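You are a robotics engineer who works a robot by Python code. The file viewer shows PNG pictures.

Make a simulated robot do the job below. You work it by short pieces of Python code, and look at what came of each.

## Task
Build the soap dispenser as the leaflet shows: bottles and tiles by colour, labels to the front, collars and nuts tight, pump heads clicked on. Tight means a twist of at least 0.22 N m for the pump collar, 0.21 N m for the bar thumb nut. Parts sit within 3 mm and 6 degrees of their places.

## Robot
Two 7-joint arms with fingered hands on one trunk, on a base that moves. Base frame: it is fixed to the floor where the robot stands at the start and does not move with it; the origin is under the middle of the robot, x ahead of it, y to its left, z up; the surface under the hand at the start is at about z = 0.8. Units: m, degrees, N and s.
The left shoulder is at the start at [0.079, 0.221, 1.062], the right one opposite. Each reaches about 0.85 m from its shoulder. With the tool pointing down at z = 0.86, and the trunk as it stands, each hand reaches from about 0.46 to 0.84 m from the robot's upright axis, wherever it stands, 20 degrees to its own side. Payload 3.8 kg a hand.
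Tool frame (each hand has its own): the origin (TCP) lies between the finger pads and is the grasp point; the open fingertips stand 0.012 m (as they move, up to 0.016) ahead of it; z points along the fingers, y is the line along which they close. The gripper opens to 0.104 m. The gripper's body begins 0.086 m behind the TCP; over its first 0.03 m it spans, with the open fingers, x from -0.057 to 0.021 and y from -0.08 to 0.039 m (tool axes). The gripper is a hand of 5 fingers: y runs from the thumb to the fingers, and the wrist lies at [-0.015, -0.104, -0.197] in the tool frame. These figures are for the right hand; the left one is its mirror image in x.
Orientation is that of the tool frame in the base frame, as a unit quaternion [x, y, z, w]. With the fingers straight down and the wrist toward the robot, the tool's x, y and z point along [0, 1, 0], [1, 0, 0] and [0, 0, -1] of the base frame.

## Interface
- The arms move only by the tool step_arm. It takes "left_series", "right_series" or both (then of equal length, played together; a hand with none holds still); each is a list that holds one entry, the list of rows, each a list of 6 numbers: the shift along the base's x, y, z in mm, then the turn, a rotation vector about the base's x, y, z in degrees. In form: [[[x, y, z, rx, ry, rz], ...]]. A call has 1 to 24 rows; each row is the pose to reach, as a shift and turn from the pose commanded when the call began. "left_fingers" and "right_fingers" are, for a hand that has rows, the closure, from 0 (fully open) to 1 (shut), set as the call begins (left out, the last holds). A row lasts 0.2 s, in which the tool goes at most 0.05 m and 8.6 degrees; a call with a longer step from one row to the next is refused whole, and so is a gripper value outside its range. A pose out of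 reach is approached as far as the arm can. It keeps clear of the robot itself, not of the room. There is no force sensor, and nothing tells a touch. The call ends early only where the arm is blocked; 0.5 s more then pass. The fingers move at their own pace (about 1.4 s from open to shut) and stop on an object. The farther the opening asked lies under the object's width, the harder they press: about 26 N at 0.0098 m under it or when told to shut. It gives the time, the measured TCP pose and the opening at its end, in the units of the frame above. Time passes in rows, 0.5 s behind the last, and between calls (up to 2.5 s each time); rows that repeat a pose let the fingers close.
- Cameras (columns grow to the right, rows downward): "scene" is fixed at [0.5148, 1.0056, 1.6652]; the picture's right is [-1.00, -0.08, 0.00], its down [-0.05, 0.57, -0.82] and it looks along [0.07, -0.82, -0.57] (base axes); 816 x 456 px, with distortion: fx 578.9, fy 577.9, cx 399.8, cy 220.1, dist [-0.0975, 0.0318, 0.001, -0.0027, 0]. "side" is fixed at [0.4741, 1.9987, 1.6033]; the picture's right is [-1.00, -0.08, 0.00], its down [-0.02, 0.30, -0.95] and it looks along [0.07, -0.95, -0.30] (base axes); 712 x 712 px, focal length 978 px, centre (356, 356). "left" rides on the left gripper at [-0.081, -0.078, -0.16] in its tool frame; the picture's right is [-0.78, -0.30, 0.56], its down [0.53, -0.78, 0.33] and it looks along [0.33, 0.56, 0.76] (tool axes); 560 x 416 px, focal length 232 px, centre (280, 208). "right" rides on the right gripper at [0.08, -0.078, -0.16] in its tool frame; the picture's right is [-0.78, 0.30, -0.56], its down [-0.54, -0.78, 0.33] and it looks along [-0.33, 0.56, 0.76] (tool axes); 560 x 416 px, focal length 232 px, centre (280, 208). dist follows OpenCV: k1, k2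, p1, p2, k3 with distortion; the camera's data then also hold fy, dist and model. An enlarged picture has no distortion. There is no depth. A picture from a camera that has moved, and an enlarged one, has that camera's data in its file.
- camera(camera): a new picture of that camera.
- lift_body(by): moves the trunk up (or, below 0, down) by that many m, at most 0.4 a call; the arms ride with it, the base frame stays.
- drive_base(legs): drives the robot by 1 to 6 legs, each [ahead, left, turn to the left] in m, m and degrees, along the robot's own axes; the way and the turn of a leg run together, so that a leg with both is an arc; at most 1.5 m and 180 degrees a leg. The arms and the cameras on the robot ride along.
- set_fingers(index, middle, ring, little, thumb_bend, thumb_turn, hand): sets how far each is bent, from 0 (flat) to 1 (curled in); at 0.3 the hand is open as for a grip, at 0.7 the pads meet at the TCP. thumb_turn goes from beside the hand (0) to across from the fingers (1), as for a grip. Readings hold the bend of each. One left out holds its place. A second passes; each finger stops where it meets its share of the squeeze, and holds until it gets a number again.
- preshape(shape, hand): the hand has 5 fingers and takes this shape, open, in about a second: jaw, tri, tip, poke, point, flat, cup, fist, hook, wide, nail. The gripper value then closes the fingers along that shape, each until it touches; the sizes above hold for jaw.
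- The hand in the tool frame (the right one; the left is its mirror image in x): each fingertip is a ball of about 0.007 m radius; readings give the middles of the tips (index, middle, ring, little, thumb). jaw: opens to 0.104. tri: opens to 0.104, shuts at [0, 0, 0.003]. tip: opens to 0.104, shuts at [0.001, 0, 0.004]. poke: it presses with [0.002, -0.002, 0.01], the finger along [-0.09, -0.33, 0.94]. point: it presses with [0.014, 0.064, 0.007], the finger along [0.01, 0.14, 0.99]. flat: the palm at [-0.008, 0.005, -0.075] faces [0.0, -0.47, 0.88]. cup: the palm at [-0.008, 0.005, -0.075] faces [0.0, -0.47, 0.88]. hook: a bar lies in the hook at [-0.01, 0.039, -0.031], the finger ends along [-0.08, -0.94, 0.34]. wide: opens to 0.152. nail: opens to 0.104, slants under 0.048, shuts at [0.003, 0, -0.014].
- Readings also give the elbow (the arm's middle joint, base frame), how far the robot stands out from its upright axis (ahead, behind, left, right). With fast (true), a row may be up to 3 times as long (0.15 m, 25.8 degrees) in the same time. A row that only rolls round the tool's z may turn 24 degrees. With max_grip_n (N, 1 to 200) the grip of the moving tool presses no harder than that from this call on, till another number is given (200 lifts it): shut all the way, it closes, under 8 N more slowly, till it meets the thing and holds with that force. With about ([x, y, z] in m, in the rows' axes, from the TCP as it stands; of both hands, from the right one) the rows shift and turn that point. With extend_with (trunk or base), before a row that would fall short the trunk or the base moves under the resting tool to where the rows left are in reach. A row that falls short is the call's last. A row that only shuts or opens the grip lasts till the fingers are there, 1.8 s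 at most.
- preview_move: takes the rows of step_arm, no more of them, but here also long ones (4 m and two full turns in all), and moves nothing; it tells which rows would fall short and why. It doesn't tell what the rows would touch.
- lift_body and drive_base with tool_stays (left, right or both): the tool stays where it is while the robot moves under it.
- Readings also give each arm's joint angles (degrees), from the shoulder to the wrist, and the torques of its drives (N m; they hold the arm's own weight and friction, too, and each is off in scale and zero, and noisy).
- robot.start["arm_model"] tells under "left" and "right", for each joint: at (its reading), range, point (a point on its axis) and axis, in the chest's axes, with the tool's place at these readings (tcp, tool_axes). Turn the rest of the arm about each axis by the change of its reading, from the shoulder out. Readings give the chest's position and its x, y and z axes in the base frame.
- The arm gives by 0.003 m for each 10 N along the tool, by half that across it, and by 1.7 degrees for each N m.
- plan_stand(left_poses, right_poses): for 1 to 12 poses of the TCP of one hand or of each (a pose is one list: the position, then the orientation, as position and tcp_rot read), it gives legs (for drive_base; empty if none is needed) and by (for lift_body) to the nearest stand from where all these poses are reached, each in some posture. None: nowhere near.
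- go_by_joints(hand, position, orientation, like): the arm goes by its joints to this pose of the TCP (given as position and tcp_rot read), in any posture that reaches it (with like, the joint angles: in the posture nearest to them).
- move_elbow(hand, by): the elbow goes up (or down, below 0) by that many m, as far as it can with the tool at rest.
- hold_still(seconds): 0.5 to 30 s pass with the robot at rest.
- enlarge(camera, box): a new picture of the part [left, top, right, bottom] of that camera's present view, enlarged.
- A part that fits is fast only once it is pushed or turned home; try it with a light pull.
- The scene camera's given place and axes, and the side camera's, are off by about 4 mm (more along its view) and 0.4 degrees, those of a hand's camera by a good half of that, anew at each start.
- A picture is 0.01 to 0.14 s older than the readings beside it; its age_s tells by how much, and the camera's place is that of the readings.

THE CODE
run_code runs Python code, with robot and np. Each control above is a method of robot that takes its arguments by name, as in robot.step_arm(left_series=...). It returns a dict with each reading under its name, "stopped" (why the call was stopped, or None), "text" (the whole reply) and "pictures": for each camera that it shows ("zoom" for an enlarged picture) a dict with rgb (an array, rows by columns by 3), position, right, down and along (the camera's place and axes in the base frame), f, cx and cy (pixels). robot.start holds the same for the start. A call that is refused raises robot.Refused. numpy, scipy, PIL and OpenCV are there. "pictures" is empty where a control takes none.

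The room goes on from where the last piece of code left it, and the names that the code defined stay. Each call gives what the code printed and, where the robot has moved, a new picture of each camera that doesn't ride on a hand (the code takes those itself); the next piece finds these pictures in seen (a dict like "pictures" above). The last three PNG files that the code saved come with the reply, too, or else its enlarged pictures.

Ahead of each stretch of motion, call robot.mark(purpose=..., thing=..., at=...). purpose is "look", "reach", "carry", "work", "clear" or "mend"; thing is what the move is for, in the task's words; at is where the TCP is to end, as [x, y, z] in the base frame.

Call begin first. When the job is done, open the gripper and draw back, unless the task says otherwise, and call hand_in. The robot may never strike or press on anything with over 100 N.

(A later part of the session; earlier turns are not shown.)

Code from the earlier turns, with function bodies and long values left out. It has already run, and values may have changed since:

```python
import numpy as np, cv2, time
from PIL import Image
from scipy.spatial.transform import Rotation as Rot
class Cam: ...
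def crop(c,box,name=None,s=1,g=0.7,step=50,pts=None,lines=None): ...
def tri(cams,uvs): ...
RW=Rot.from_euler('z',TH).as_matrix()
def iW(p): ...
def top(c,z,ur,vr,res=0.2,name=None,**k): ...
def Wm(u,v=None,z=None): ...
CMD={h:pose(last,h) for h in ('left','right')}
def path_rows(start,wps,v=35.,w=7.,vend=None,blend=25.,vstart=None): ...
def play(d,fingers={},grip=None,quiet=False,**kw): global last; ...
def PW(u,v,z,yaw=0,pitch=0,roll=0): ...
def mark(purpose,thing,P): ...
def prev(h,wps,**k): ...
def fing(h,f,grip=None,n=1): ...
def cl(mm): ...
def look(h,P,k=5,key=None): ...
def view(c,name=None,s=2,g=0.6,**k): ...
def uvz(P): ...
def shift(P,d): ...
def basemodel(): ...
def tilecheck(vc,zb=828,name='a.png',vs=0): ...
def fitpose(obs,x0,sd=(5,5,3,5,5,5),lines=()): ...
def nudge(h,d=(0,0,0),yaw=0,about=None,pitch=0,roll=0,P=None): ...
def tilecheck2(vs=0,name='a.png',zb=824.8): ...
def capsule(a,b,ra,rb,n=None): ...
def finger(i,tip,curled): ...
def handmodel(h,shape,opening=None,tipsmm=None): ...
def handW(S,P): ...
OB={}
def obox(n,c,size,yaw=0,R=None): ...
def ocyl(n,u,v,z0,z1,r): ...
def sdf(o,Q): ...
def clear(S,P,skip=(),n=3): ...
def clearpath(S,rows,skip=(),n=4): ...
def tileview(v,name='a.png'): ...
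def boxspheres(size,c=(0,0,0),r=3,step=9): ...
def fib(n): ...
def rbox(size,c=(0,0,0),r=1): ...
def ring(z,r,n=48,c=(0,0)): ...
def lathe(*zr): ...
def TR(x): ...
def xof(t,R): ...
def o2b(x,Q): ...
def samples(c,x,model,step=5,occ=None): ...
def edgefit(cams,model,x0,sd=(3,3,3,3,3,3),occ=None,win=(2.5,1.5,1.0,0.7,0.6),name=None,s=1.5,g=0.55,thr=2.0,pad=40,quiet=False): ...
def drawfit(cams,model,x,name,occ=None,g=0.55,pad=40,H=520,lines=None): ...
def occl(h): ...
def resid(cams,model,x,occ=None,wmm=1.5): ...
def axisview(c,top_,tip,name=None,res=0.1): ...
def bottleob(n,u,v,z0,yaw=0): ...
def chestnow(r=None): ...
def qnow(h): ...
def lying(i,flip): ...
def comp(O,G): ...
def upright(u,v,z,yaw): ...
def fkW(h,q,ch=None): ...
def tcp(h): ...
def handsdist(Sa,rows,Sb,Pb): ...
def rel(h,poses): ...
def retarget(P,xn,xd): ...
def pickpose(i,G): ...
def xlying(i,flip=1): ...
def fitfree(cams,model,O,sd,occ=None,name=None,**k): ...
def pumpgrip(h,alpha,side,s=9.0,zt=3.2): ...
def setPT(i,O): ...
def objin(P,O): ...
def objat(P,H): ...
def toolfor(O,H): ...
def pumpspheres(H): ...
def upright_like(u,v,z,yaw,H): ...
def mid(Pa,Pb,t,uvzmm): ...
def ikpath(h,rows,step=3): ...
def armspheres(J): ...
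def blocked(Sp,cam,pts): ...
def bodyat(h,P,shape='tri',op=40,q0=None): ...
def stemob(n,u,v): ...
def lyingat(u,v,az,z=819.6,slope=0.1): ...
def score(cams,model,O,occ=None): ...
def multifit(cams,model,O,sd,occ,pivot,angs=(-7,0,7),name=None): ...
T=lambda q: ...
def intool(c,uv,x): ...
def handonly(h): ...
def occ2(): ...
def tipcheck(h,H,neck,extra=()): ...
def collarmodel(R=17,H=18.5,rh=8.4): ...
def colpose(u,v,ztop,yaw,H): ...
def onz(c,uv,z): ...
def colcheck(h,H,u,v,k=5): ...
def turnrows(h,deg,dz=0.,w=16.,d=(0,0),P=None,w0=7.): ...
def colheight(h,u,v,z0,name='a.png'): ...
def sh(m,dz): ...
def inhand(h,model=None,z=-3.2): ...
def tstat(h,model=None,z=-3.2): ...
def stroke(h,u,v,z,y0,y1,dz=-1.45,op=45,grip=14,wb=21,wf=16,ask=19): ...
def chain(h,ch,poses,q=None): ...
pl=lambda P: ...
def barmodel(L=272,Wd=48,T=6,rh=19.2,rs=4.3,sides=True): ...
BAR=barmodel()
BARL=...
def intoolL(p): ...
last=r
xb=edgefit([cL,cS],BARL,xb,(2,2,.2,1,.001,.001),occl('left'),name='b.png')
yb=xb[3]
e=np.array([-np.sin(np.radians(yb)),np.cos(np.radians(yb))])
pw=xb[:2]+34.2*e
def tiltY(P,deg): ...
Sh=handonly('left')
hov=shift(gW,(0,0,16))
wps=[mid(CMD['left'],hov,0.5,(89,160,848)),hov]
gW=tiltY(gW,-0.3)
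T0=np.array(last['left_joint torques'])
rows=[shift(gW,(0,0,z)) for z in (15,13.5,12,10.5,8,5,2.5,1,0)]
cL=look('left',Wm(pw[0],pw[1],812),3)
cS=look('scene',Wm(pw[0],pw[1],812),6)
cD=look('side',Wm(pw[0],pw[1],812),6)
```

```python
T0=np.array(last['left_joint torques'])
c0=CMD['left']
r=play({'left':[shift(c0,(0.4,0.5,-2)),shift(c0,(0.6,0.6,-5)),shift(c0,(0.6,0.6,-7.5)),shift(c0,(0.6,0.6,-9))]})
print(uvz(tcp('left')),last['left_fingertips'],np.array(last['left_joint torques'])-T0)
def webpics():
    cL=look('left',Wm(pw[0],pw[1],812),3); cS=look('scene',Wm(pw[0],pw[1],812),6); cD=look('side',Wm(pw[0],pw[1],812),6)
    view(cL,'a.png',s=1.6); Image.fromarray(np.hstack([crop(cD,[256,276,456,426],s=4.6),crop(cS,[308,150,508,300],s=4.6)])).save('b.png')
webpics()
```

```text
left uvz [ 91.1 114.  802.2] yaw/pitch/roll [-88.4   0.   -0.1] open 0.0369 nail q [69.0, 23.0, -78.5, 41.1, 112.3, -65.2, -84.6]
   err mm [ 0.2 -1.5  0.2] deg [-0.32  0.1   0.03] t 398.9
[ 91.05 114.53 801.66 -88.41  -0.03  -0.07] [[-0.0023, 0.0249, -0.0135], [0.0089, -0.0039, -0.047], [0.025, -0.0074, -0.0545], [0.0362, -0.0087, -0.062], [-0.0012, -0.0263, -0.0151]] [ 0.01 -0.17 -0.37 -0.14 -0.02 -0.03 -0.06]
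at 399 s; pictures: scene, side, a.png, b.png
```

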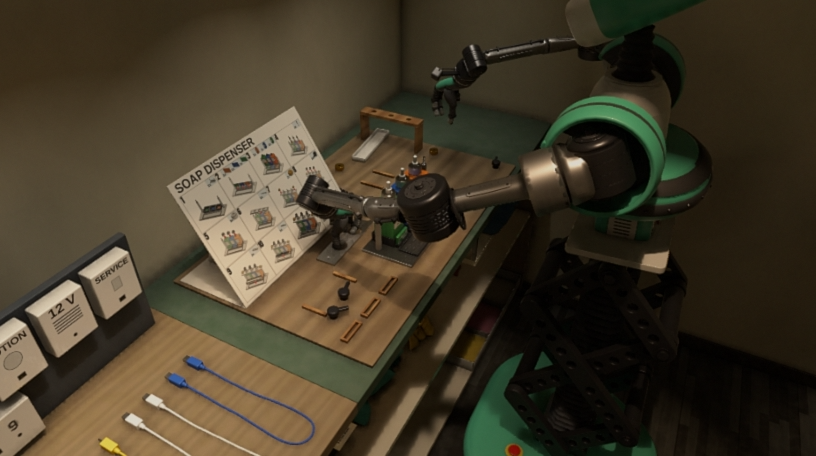

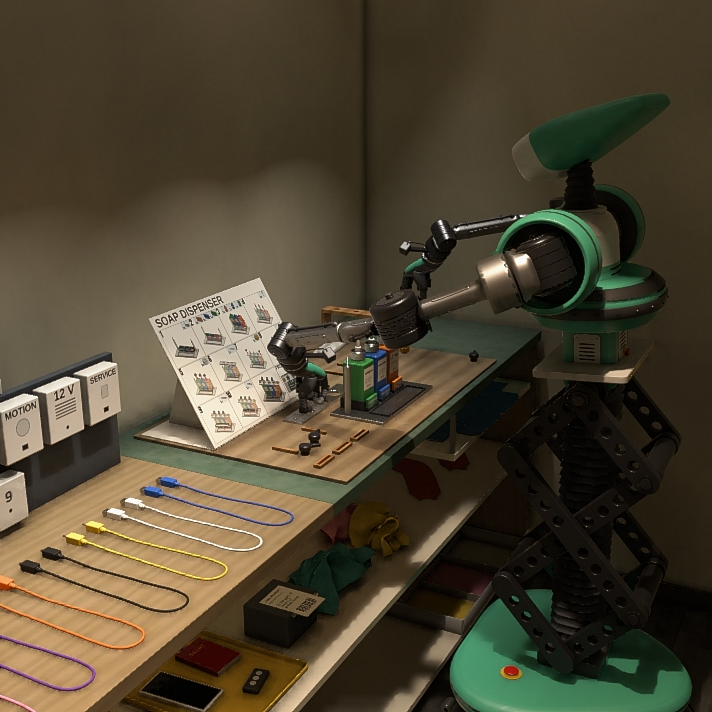

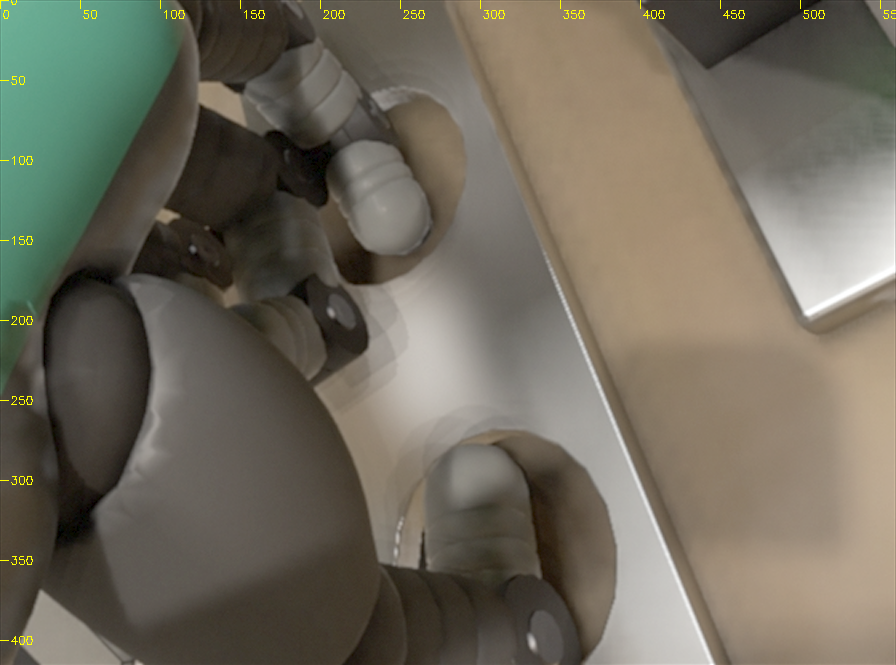

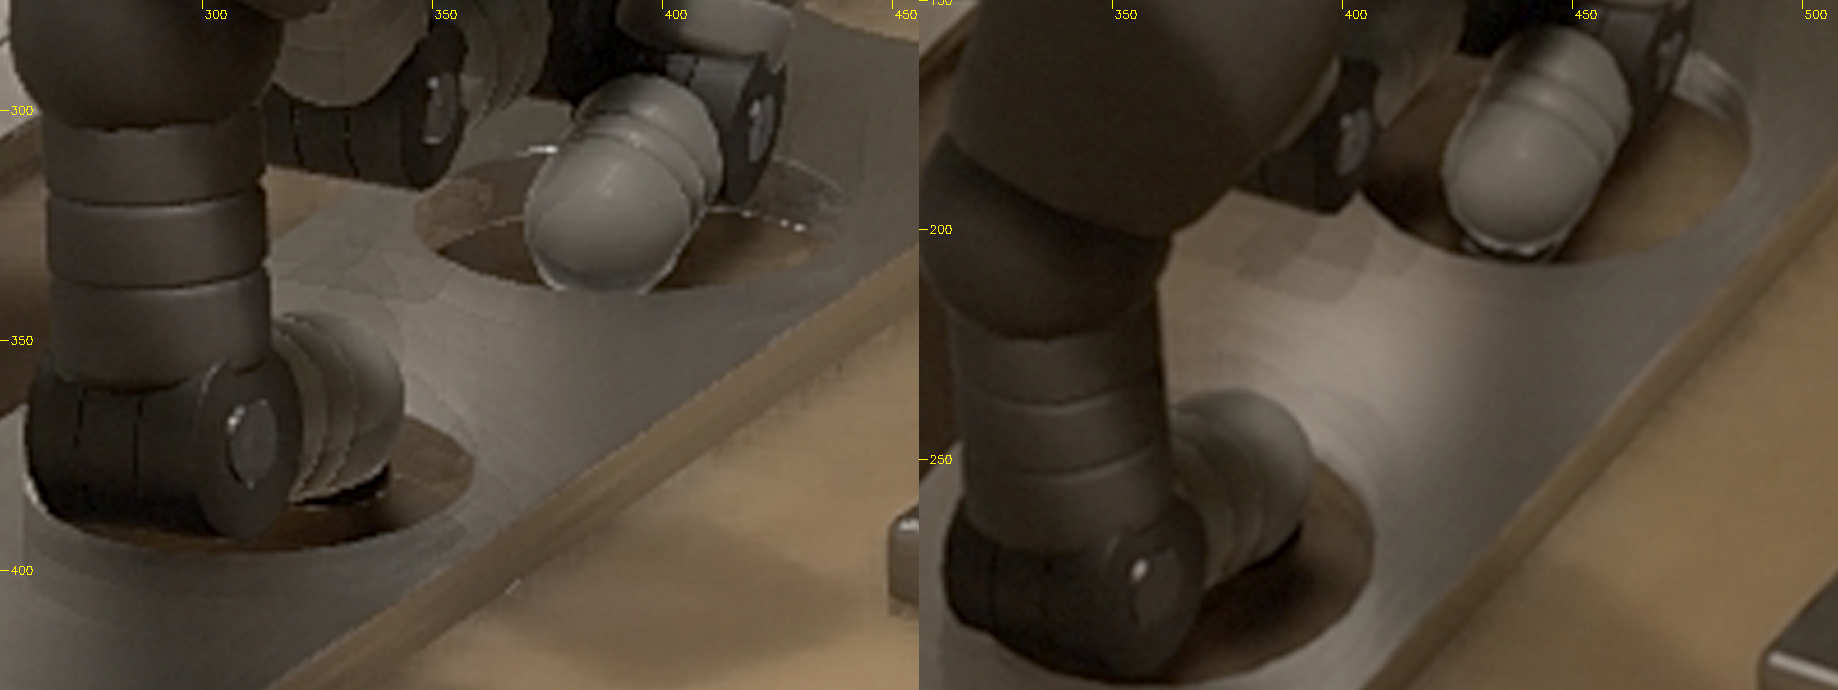

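```python
webpics(); print(tcp('left'), uvz(CMD['left'])); print(last['left_fingertips'], last['left_opening']); print(OB.keys()); print(xb,yb,pw)
c=Cam(robot.camera(camera='scene')['pictures']['scene']); view(c,'c.png',s=2)
```

```text
(array([ 0.7356, -0.1016,  0.8024]), Rotation.from_matrix(array([[ 0.9327, -0.3606, -0.001 ],
                            [-0.3606, -0.9327,  0.0008],
                            [-0.0012, -0.0004, -1.    ]]))) [ 90.9 115.5 802.  -88.4  -0.3  -0. ]
[[-0.0023, 0.0249, -0.0135], [0.0089, -0.0039, -0.047], [0.025, -0.0074, -0.0545], [0.0362, -0.0087, -0.062], [-0.0012, -0.0263, -0.0151]] 0.0369
dict_keys(['board', 'base', 'pockets', 'slots', 'postL', 'studL', 'postR', 'studR', 'rack', 'rack1', 'rack2', 'leaflet', 'nutR', 'nutL', 'head1', 'head2', 'head3', 'tiles', 'bar', 'b_blue', 'b_blueN', 'b_green', 'b_greenN', 'b_orange', 'b_orangeN', 'p_greena', 'p_greenb', 'p_greenc', 'p_bluea', 'p_blueb', 'p_bluec', 'p_orangea', 'p_orangeb', 'p_orangec', 'c_orange', 'c_green', 'c_blue', 'strip1', 'strip2'])
[ 91.0595  79.808  813.058    1.5099   0.      -0.0001] 1.5099355392464158 [ 90.1583 113.9961]
at 399 s; pictures: a.png, b.png, c.png
```

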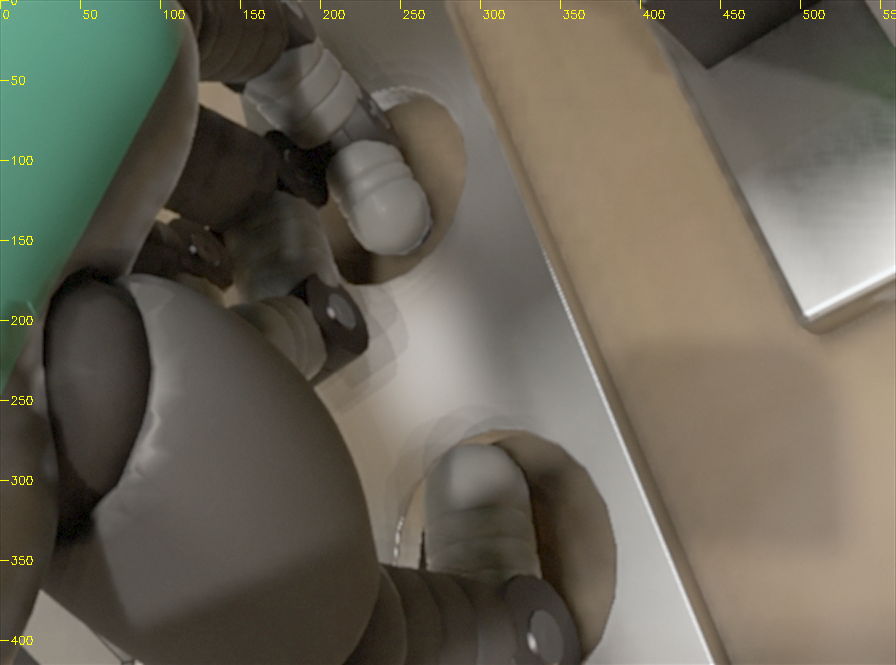

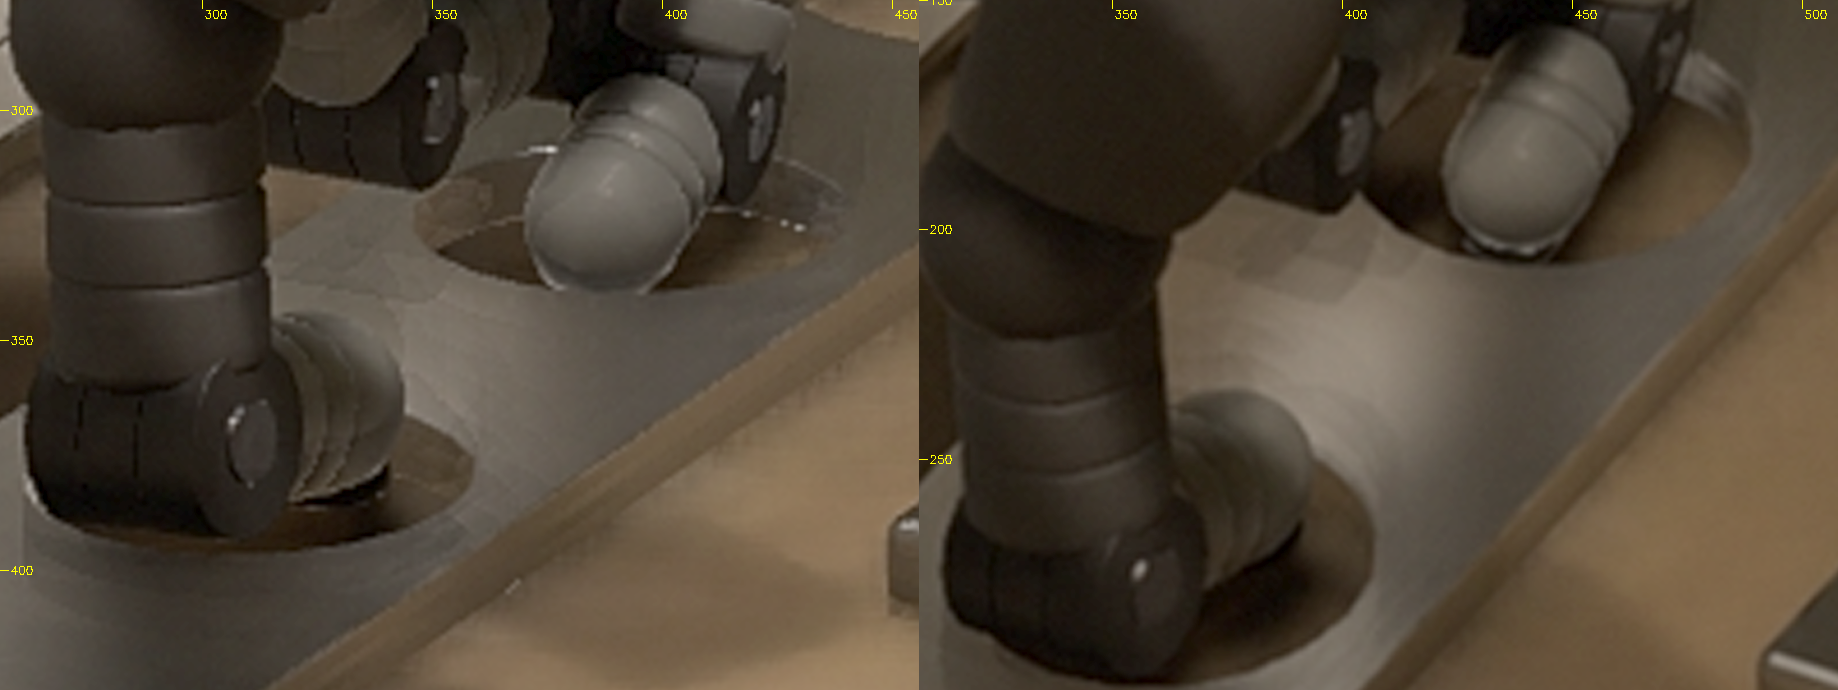

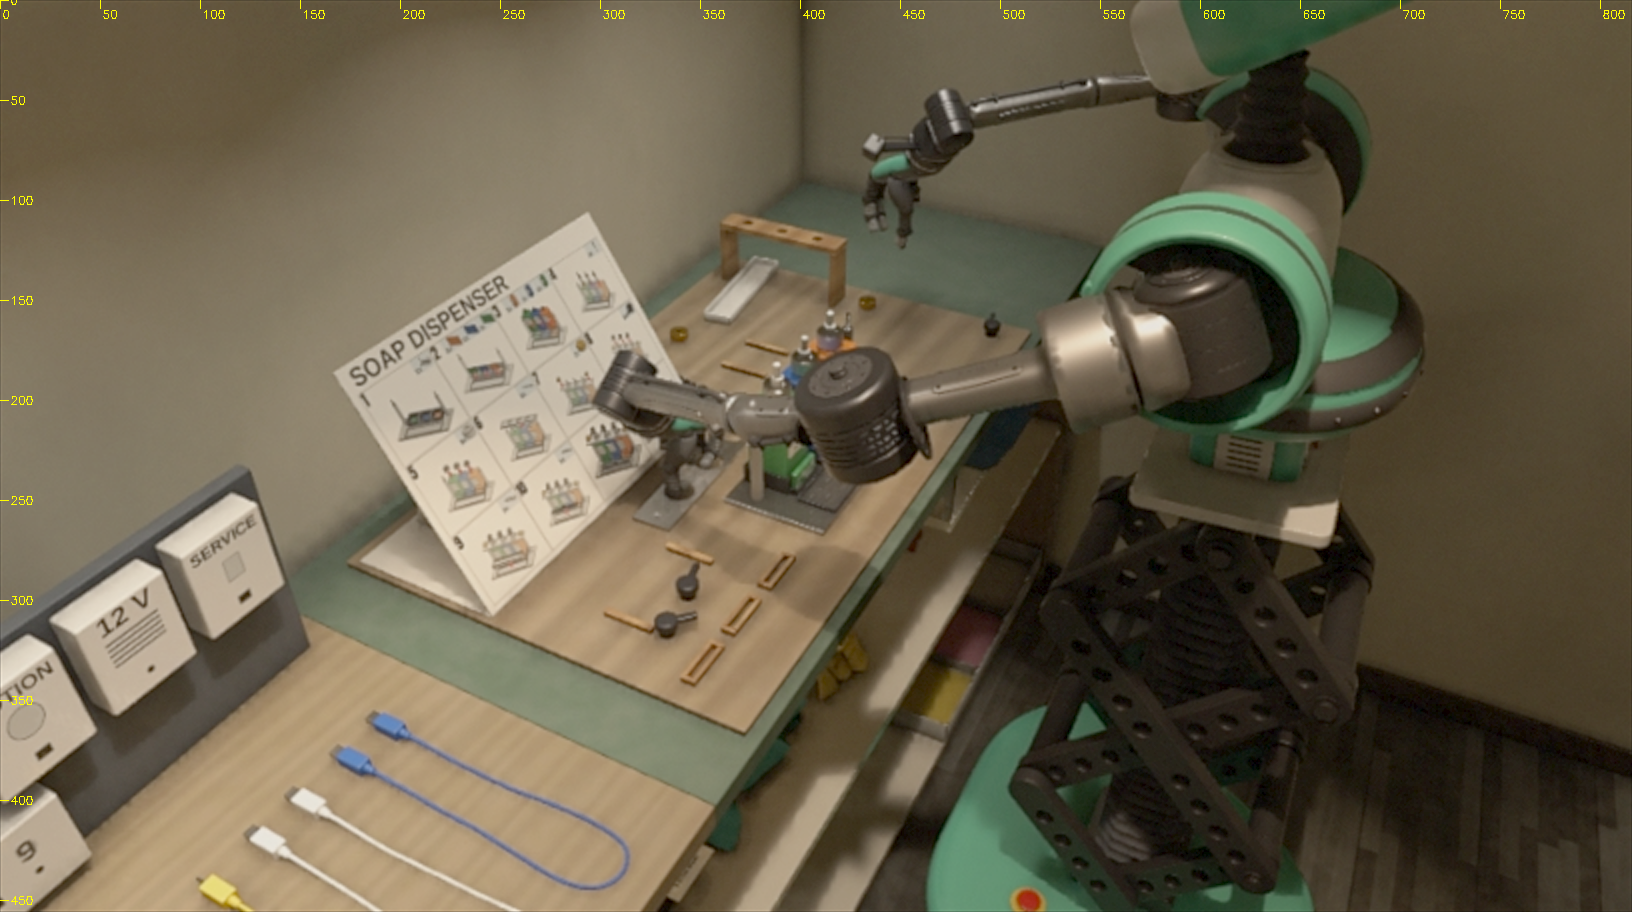

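```python
P=shift(CMD['left'],(0,-0.5,-1.2)); mark('reach','bar',P)
r=play({'left':[P]})
print(r['left_joint torques'])
r=fing('left',1.0,grip=6,n=1)
print(last['left_fingertips'], last['left_opening'], last['left_joint torques'])
webpics()
```

```text
left uvz [ 92.1 113.9 801.3] yaw/pitch/roll [-88.4   0.   -0.1] open 0.0369 nail q [69.0, 22.8, -78.4, 40.7, 112.3, -65.2, -84.8]
   err mm [ 1.2 -1.1  0.5] deg [-0.32  0.1   0.03] t 399.4
[20.95, 1.46, 8.11, 2.02, 0.34, 0.06, -0.08]
left uvz [ 92.5 114.  801.7] yaw/pitch/roll [-88.4  -0.    0. ] open 0.0266 nail q [69.0, 22.7, -78.4, 40.6, 112.3, -65.2, -84.8]
   err mm [ 1.6 -1.   0.9] deg [-0.3  -0.01  0.03] t 400.7
[[-0.0035, 0.0202, -0.0141], [0.0088, -0.0032, -0.0517], [0.0257, -0.0072, -0.0596], [0.0356, -0.0075, -0.0652], [-0.0021, -0.0222, -0.0151]] 0.0266 [19.98, 1.44, 7.09, 2.57, 0.29, -0.05, 0.01]
at 401 s; pictures: scene, side, a.png, b.png
```

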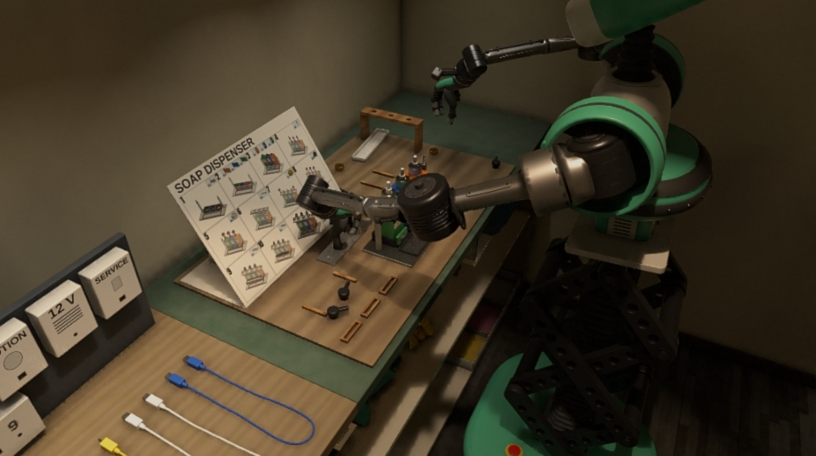

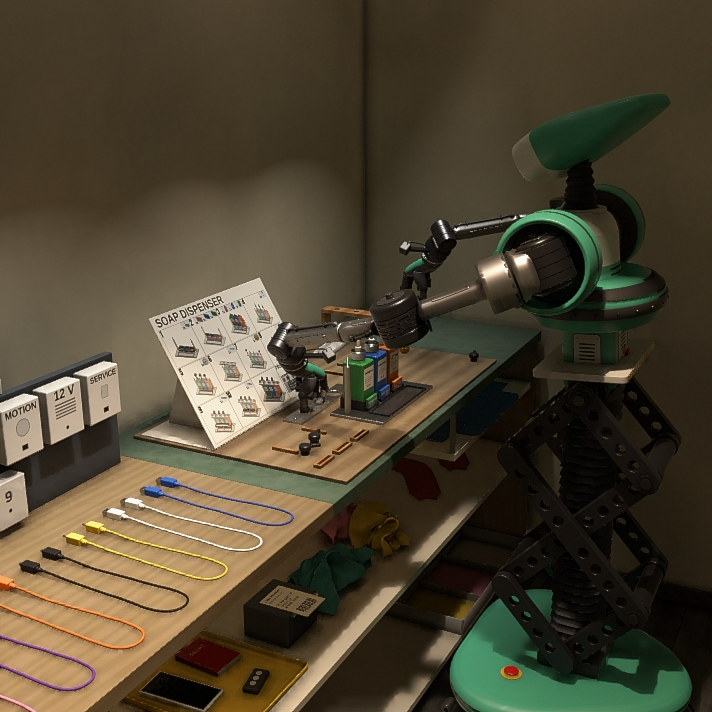

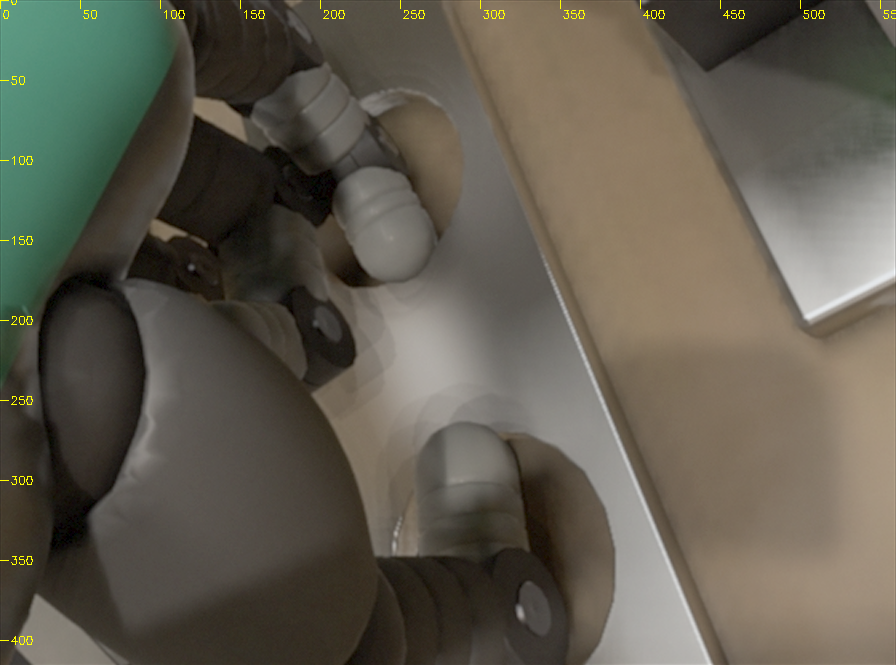

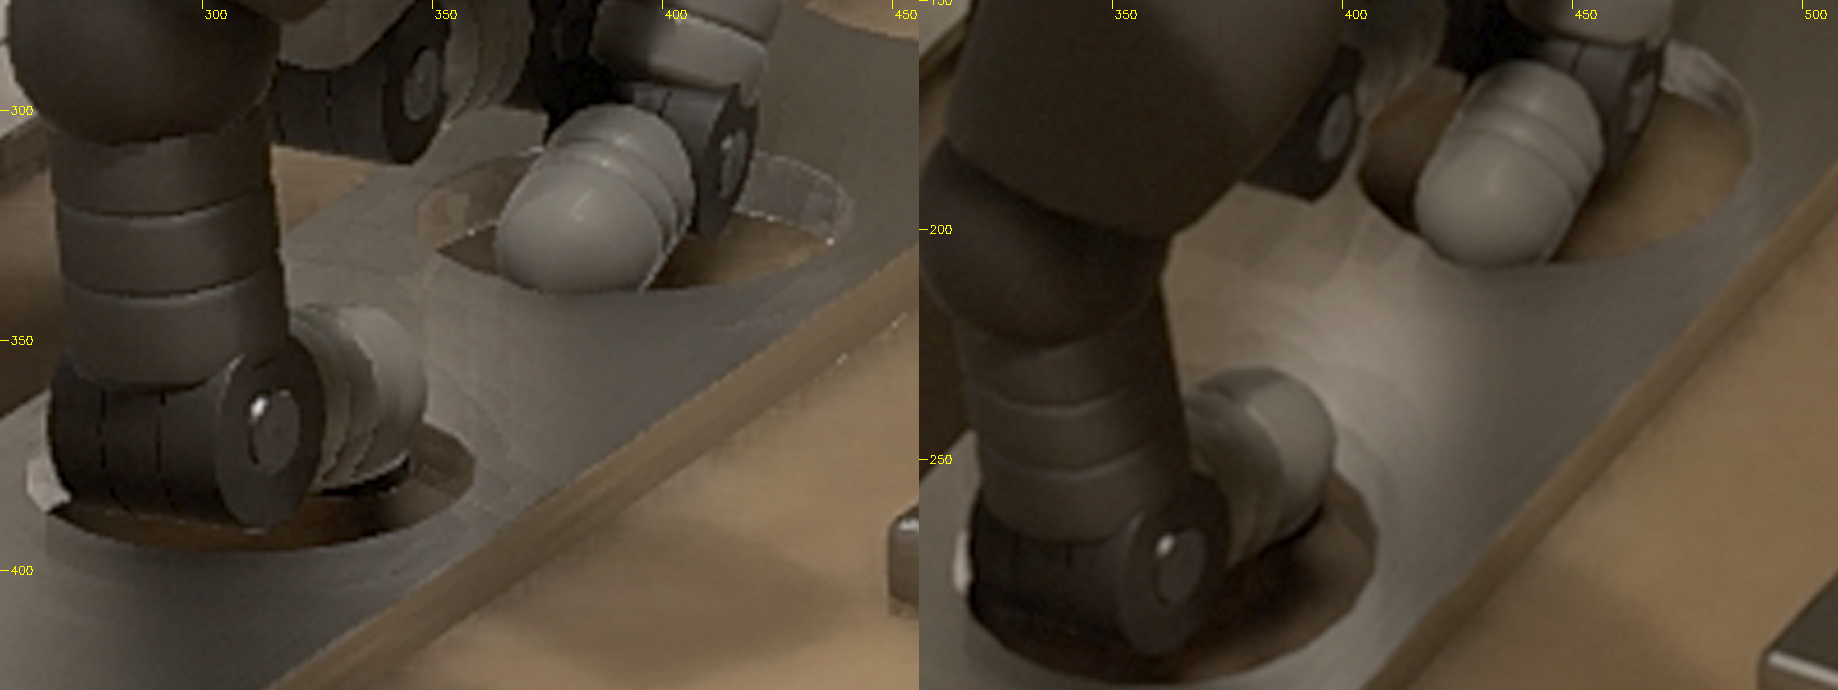

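```python
P=shift(CMD['left'],(0,0,9)); mark('carry','bar',P)
r=play({'left':[CMD['left'],shift(CMD['left'],(0,0,4)),P]},{'left':1.0},grip=10)
print(last['left_fingertips'], last['left_opening'], last['left_joint torques'])
cL=look('left',Wm(pw[0],pw[1],812),2); cS=look('scene',Wm(90,80,812),4); cD=look('side',Wm(90,80,812),6)
view(cL,'a.png',s=1.6); view(cS,'b.png',s=1.6); view(cD,'c.png',s=1.6)
```

```text
left uvz [ 91.1 113.4 810.2] yaw/pitch/roll [-88.4  -0.1  -0.1] open 0.0253 nail q [69.4, 23.9, -78.4, 43.0, 111.8, -65.4, -83.2]
   err mm [ 0.2 -1.6  0.4] deg [-0.21  0.13  0.03] t 401.8
[[-0.0019, 0.0202, -0.0125], [0.009, -0.0021, -0.059], [0.0248, -0.0047, -0.0645], [0.0368, -0.0062, -0.0703], [-0.0021, -0.0222, -0.0151]] 0.0253 [22.76, 1.88, 9.07, 2.91, 0.41, 0.12, 0.01]
at 402 s; pictures: scene, side, a.png, b.png, c.png
```

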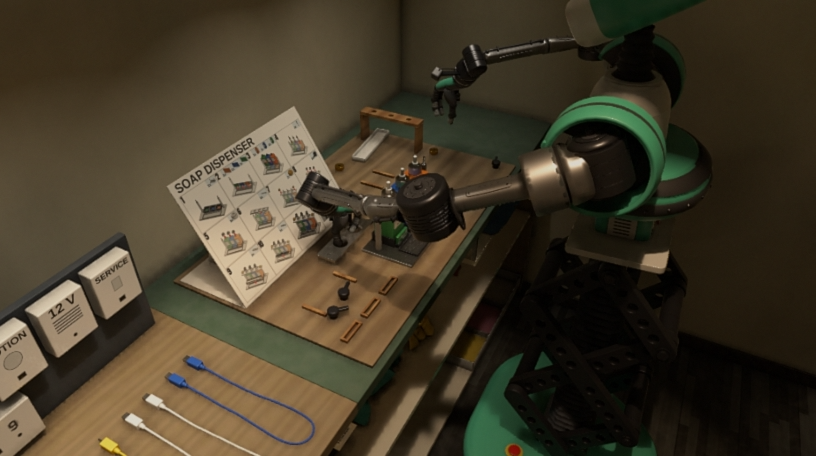

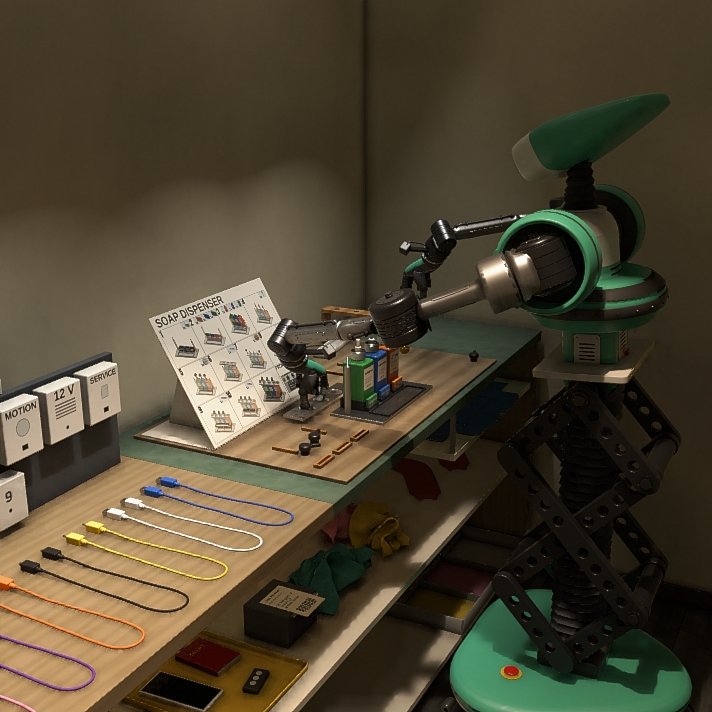

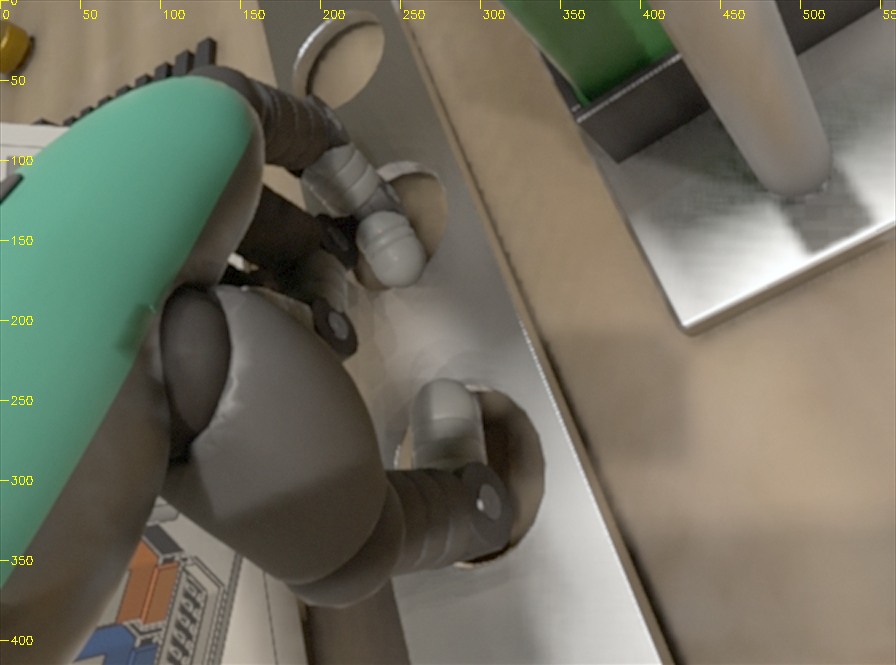

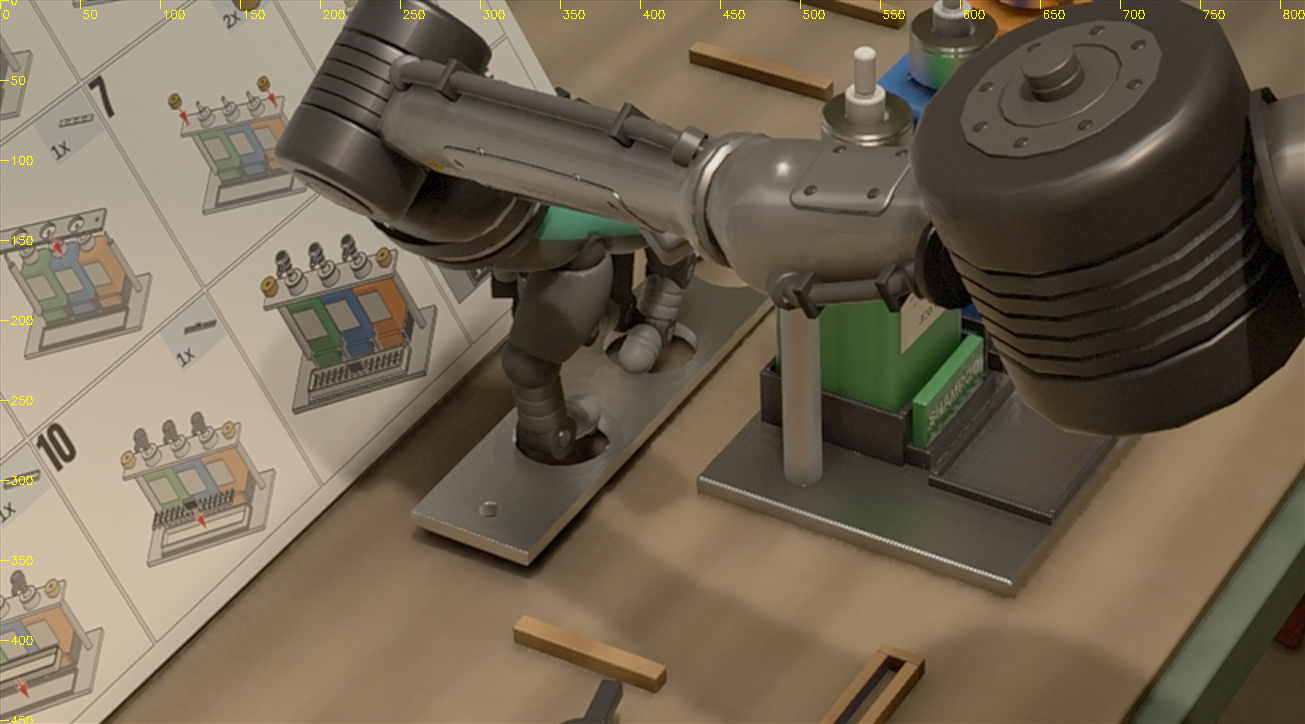

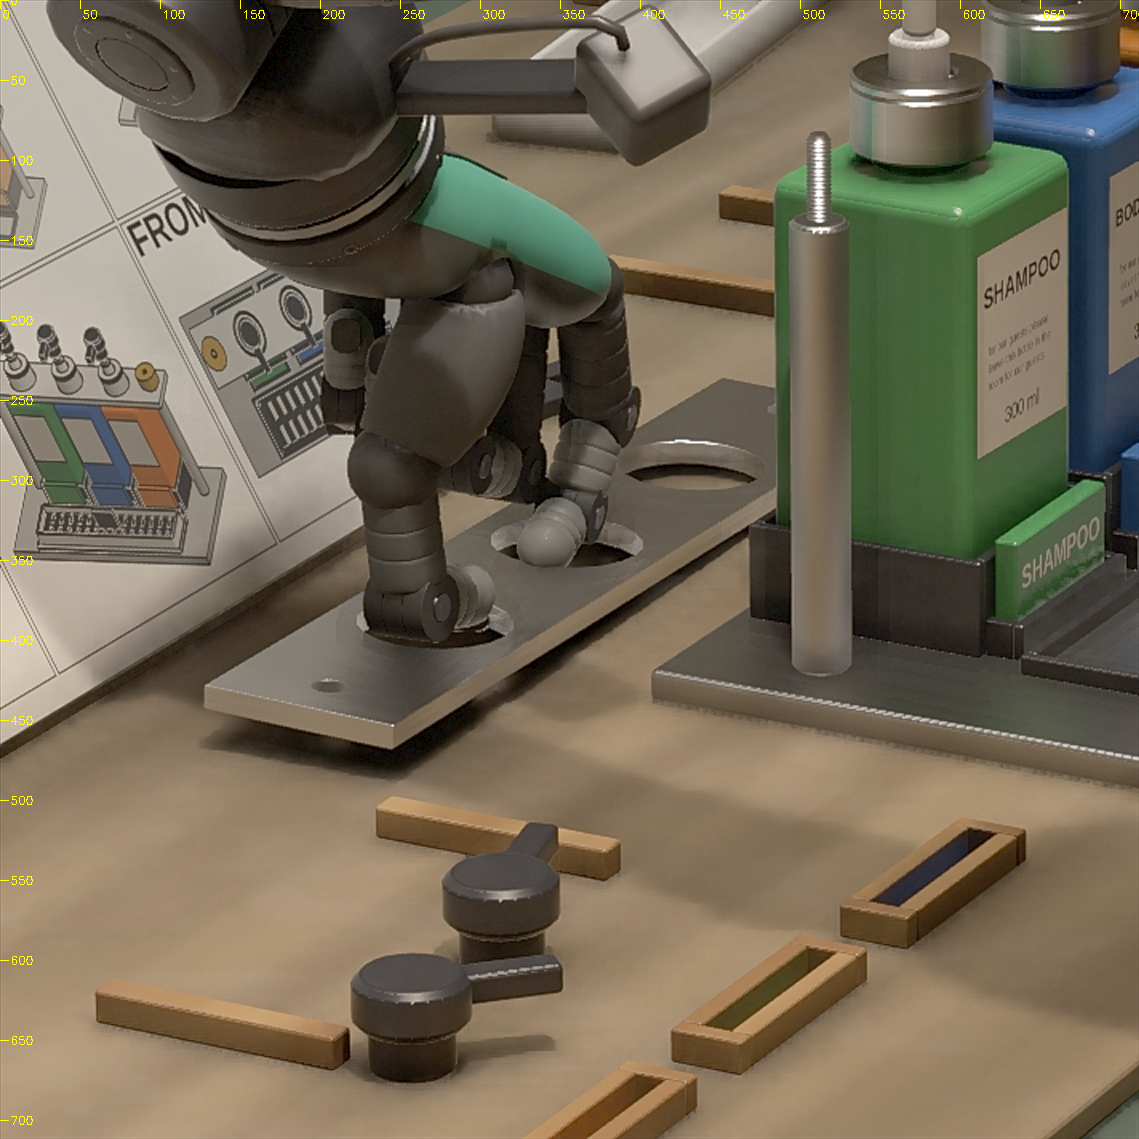

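```python
oc=occl('left')
print({k:len(v) for k,v in BAR.items()},{k:len(v) for k,v in BARL.items()})
x=edgefit([cS,cD,cL],BARL,(91,80,821,1.5,0,0),(3,3,4,2,3,3),oc,name='a.png',win=(5,3,2,1,.7),pad=30); xb2=x
t,R=TR(x); print('ends',t+R.apply([0,136,0]),t+R.apply([0,-136,0]))
c2=look('scene',Wm(20,300,815),4); top(c2,0.8155 if False else 815.5,(-80,160),(180,440),0.25,'b.png',grid=20)
```

```text
{'pieces': 1, 'curves': 5} {'curves': 4}
fit [ 91.89  78.6  820.6    1.49   8.26  -0.45] sd [0.11 0.09 0.12 0.07 0.21 0.08] n [130, 149, 206]
ends [ 88.3539 214.5532 819.54  ] [ 95.4321 -57.3464 821.6602]
at 402 s; pictures: a.png, b.png
```

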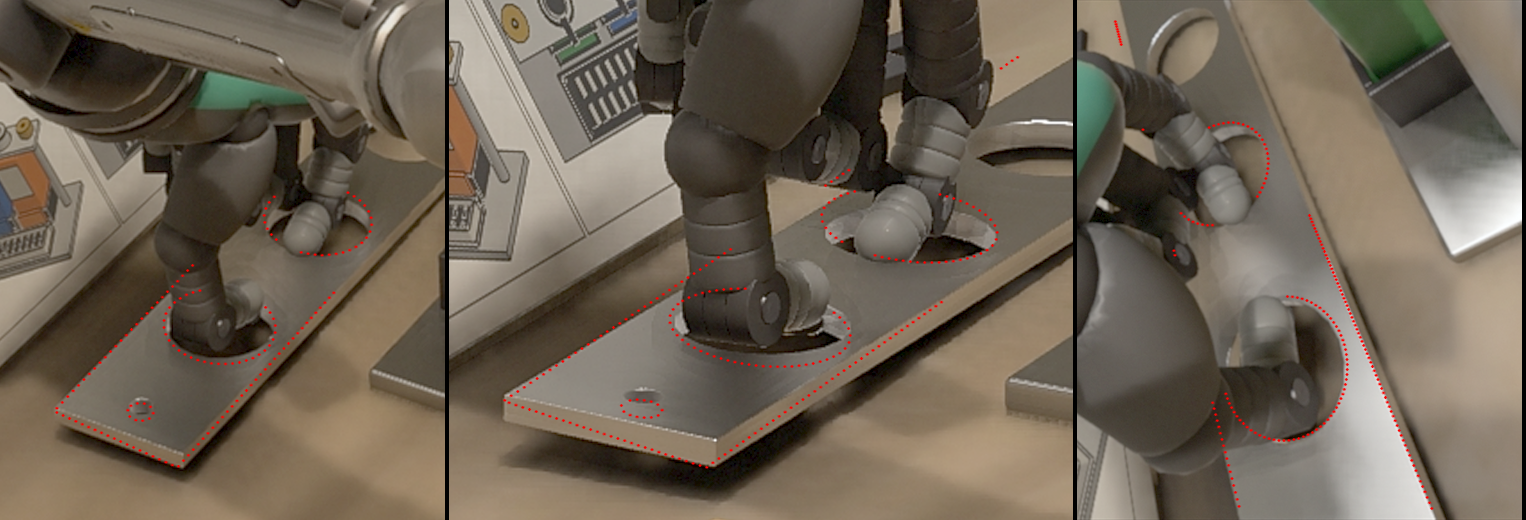

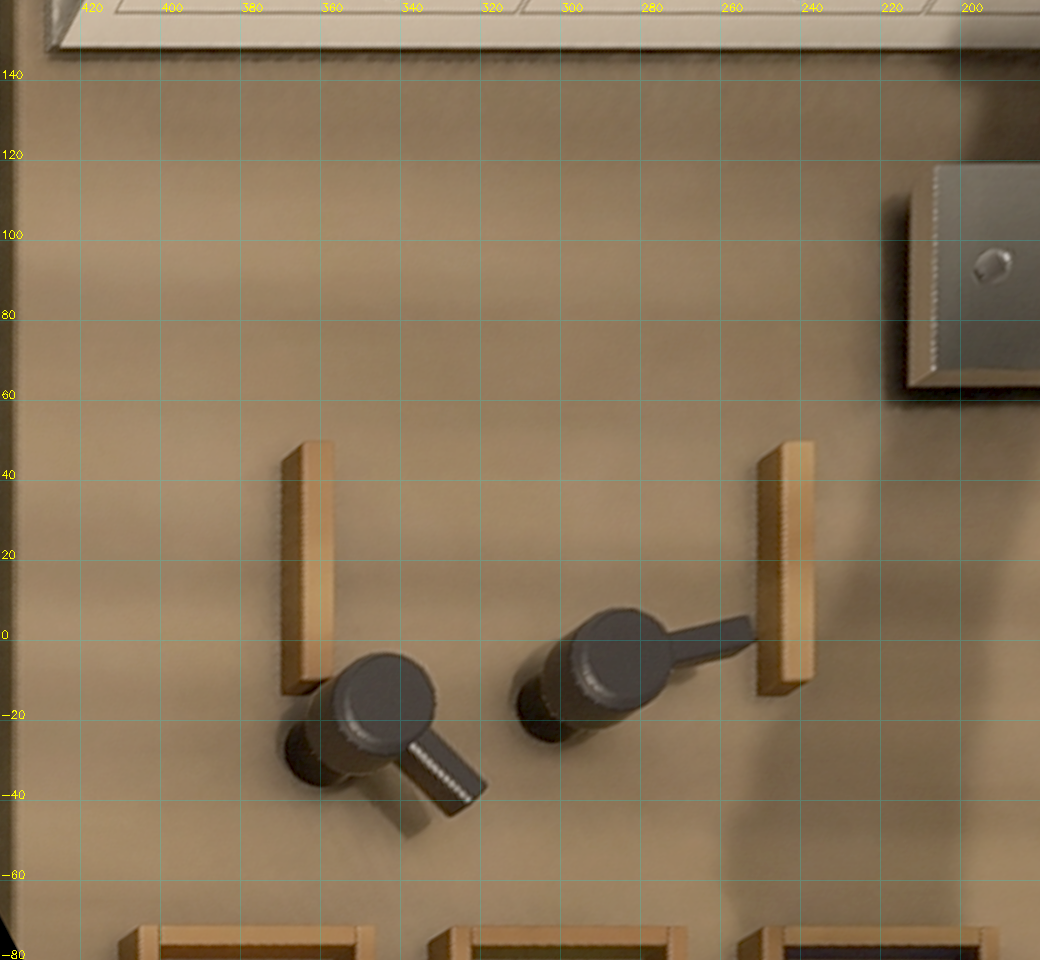

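```python
for a,b in [((413/1.6,513/1.6),(205/1.6,685/1.6)),((528/1.6,556/1.6),(395/1.6,725/1.6)),((489/1.6,508/1.6),(328/1.6,686/1.6))]:
    print(iW(tri([cS,cD],[np.array(a),np.array(b)]))*1000)
x=edgefit([cS,cD,cL],BAR,(91,79,821,1.5,1,1.5),(2,2,2,1,2,1),oc,name='a.png',win=(2,1.5,1,.7),pad=30); xb2=x
t,R=TR(x); print('ends',t+R.apply([0,136,0]),t+R.apply([0,-136,0]))
```

```text
[110.6767 216.1818 824.8465]
[ 60.2368 216.3794 823.8591]
[ 88.9803 198.0347 822.2522]
fit [ 90.85  78.99 819.05   1.67   3.87   1.94] sd [0.06 0.07 0.06 0.05 0.13 0.03] n [267, 392, 234]
ends [ 86.9005 214.8566 823.6479] [ 94.8047 -56.8728 814.4476]
at 402 s; pictures: a.png
```

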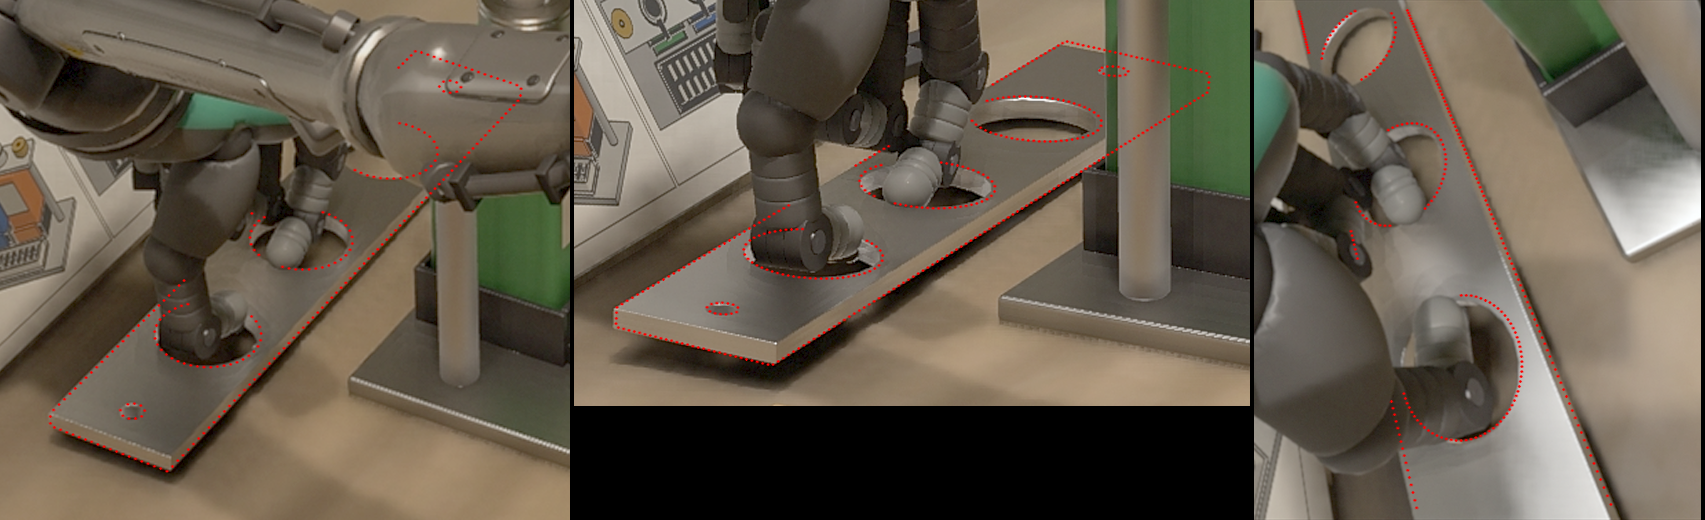

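```python
P0=CMD['left']; print(uvz(P0))
Pa=nudge('left',(0,12,6),roll=-2.5)
Pb=nudge('left',(-8,250,10),roll=-3.0,yaw=-1.5)
rows=path_rows(P0,[Pa,Pb],v=24,w=4,vstart=6,vend=6,blend=12)
print(len(rows),[uvz(p)[:3] for p in rows[:4]]); ikpath('left',rows,3)
S=handonly('left'); print(clearpath(S,rows,skip=('bar','board'),n=5))
H=objin(tcp('left'),TR(xb2))
for P in (Pa,Pb):
    O=objat(P,H); print(O[0],O[0]+O[1].apply([0,136,-6]),O[0]+O[1].apply([0,-136,-6]))
```

```text
[ 90.9 115.  809.8 -88.4  -0.3  -0. ]
13 [array([ 90.89, 123.41, 813.81]), array([ 90.39, 142.09, 816.05]), array([ 89.64, 164.63, 816.43]), array([ 88.88, 187.16, 816.81])]
ik margin/elbow z 41/1094 37/1093 25/1103 21/1109! 21/1112! 21/1110! [  65.   33.  -40.   23.   88.  -92. -111.]
[(23.1, 'leaflet', (42, 18, -35), 0), (27.7, 'strip2', (-2, -21, -12), 10), (30.8, 'strip1', (-2, -21, -12), 5), (41.9, 'b_green', (-13, 23, -84), 0), (47.6, 'base', (-2, -21, -12), 0)]
[ 90.4578  92.8586 826.0751] [ 86.8885 228.7735 819.2645] [ 94.8416 -43.1052 820.9136]
[ 81.5666 330.9728 830.3727] [ 81.5547 466.87   822.3762] [ 82.3887 194.901  826.3978]
at 402 s; pictures: none, as the robot has not moved
```

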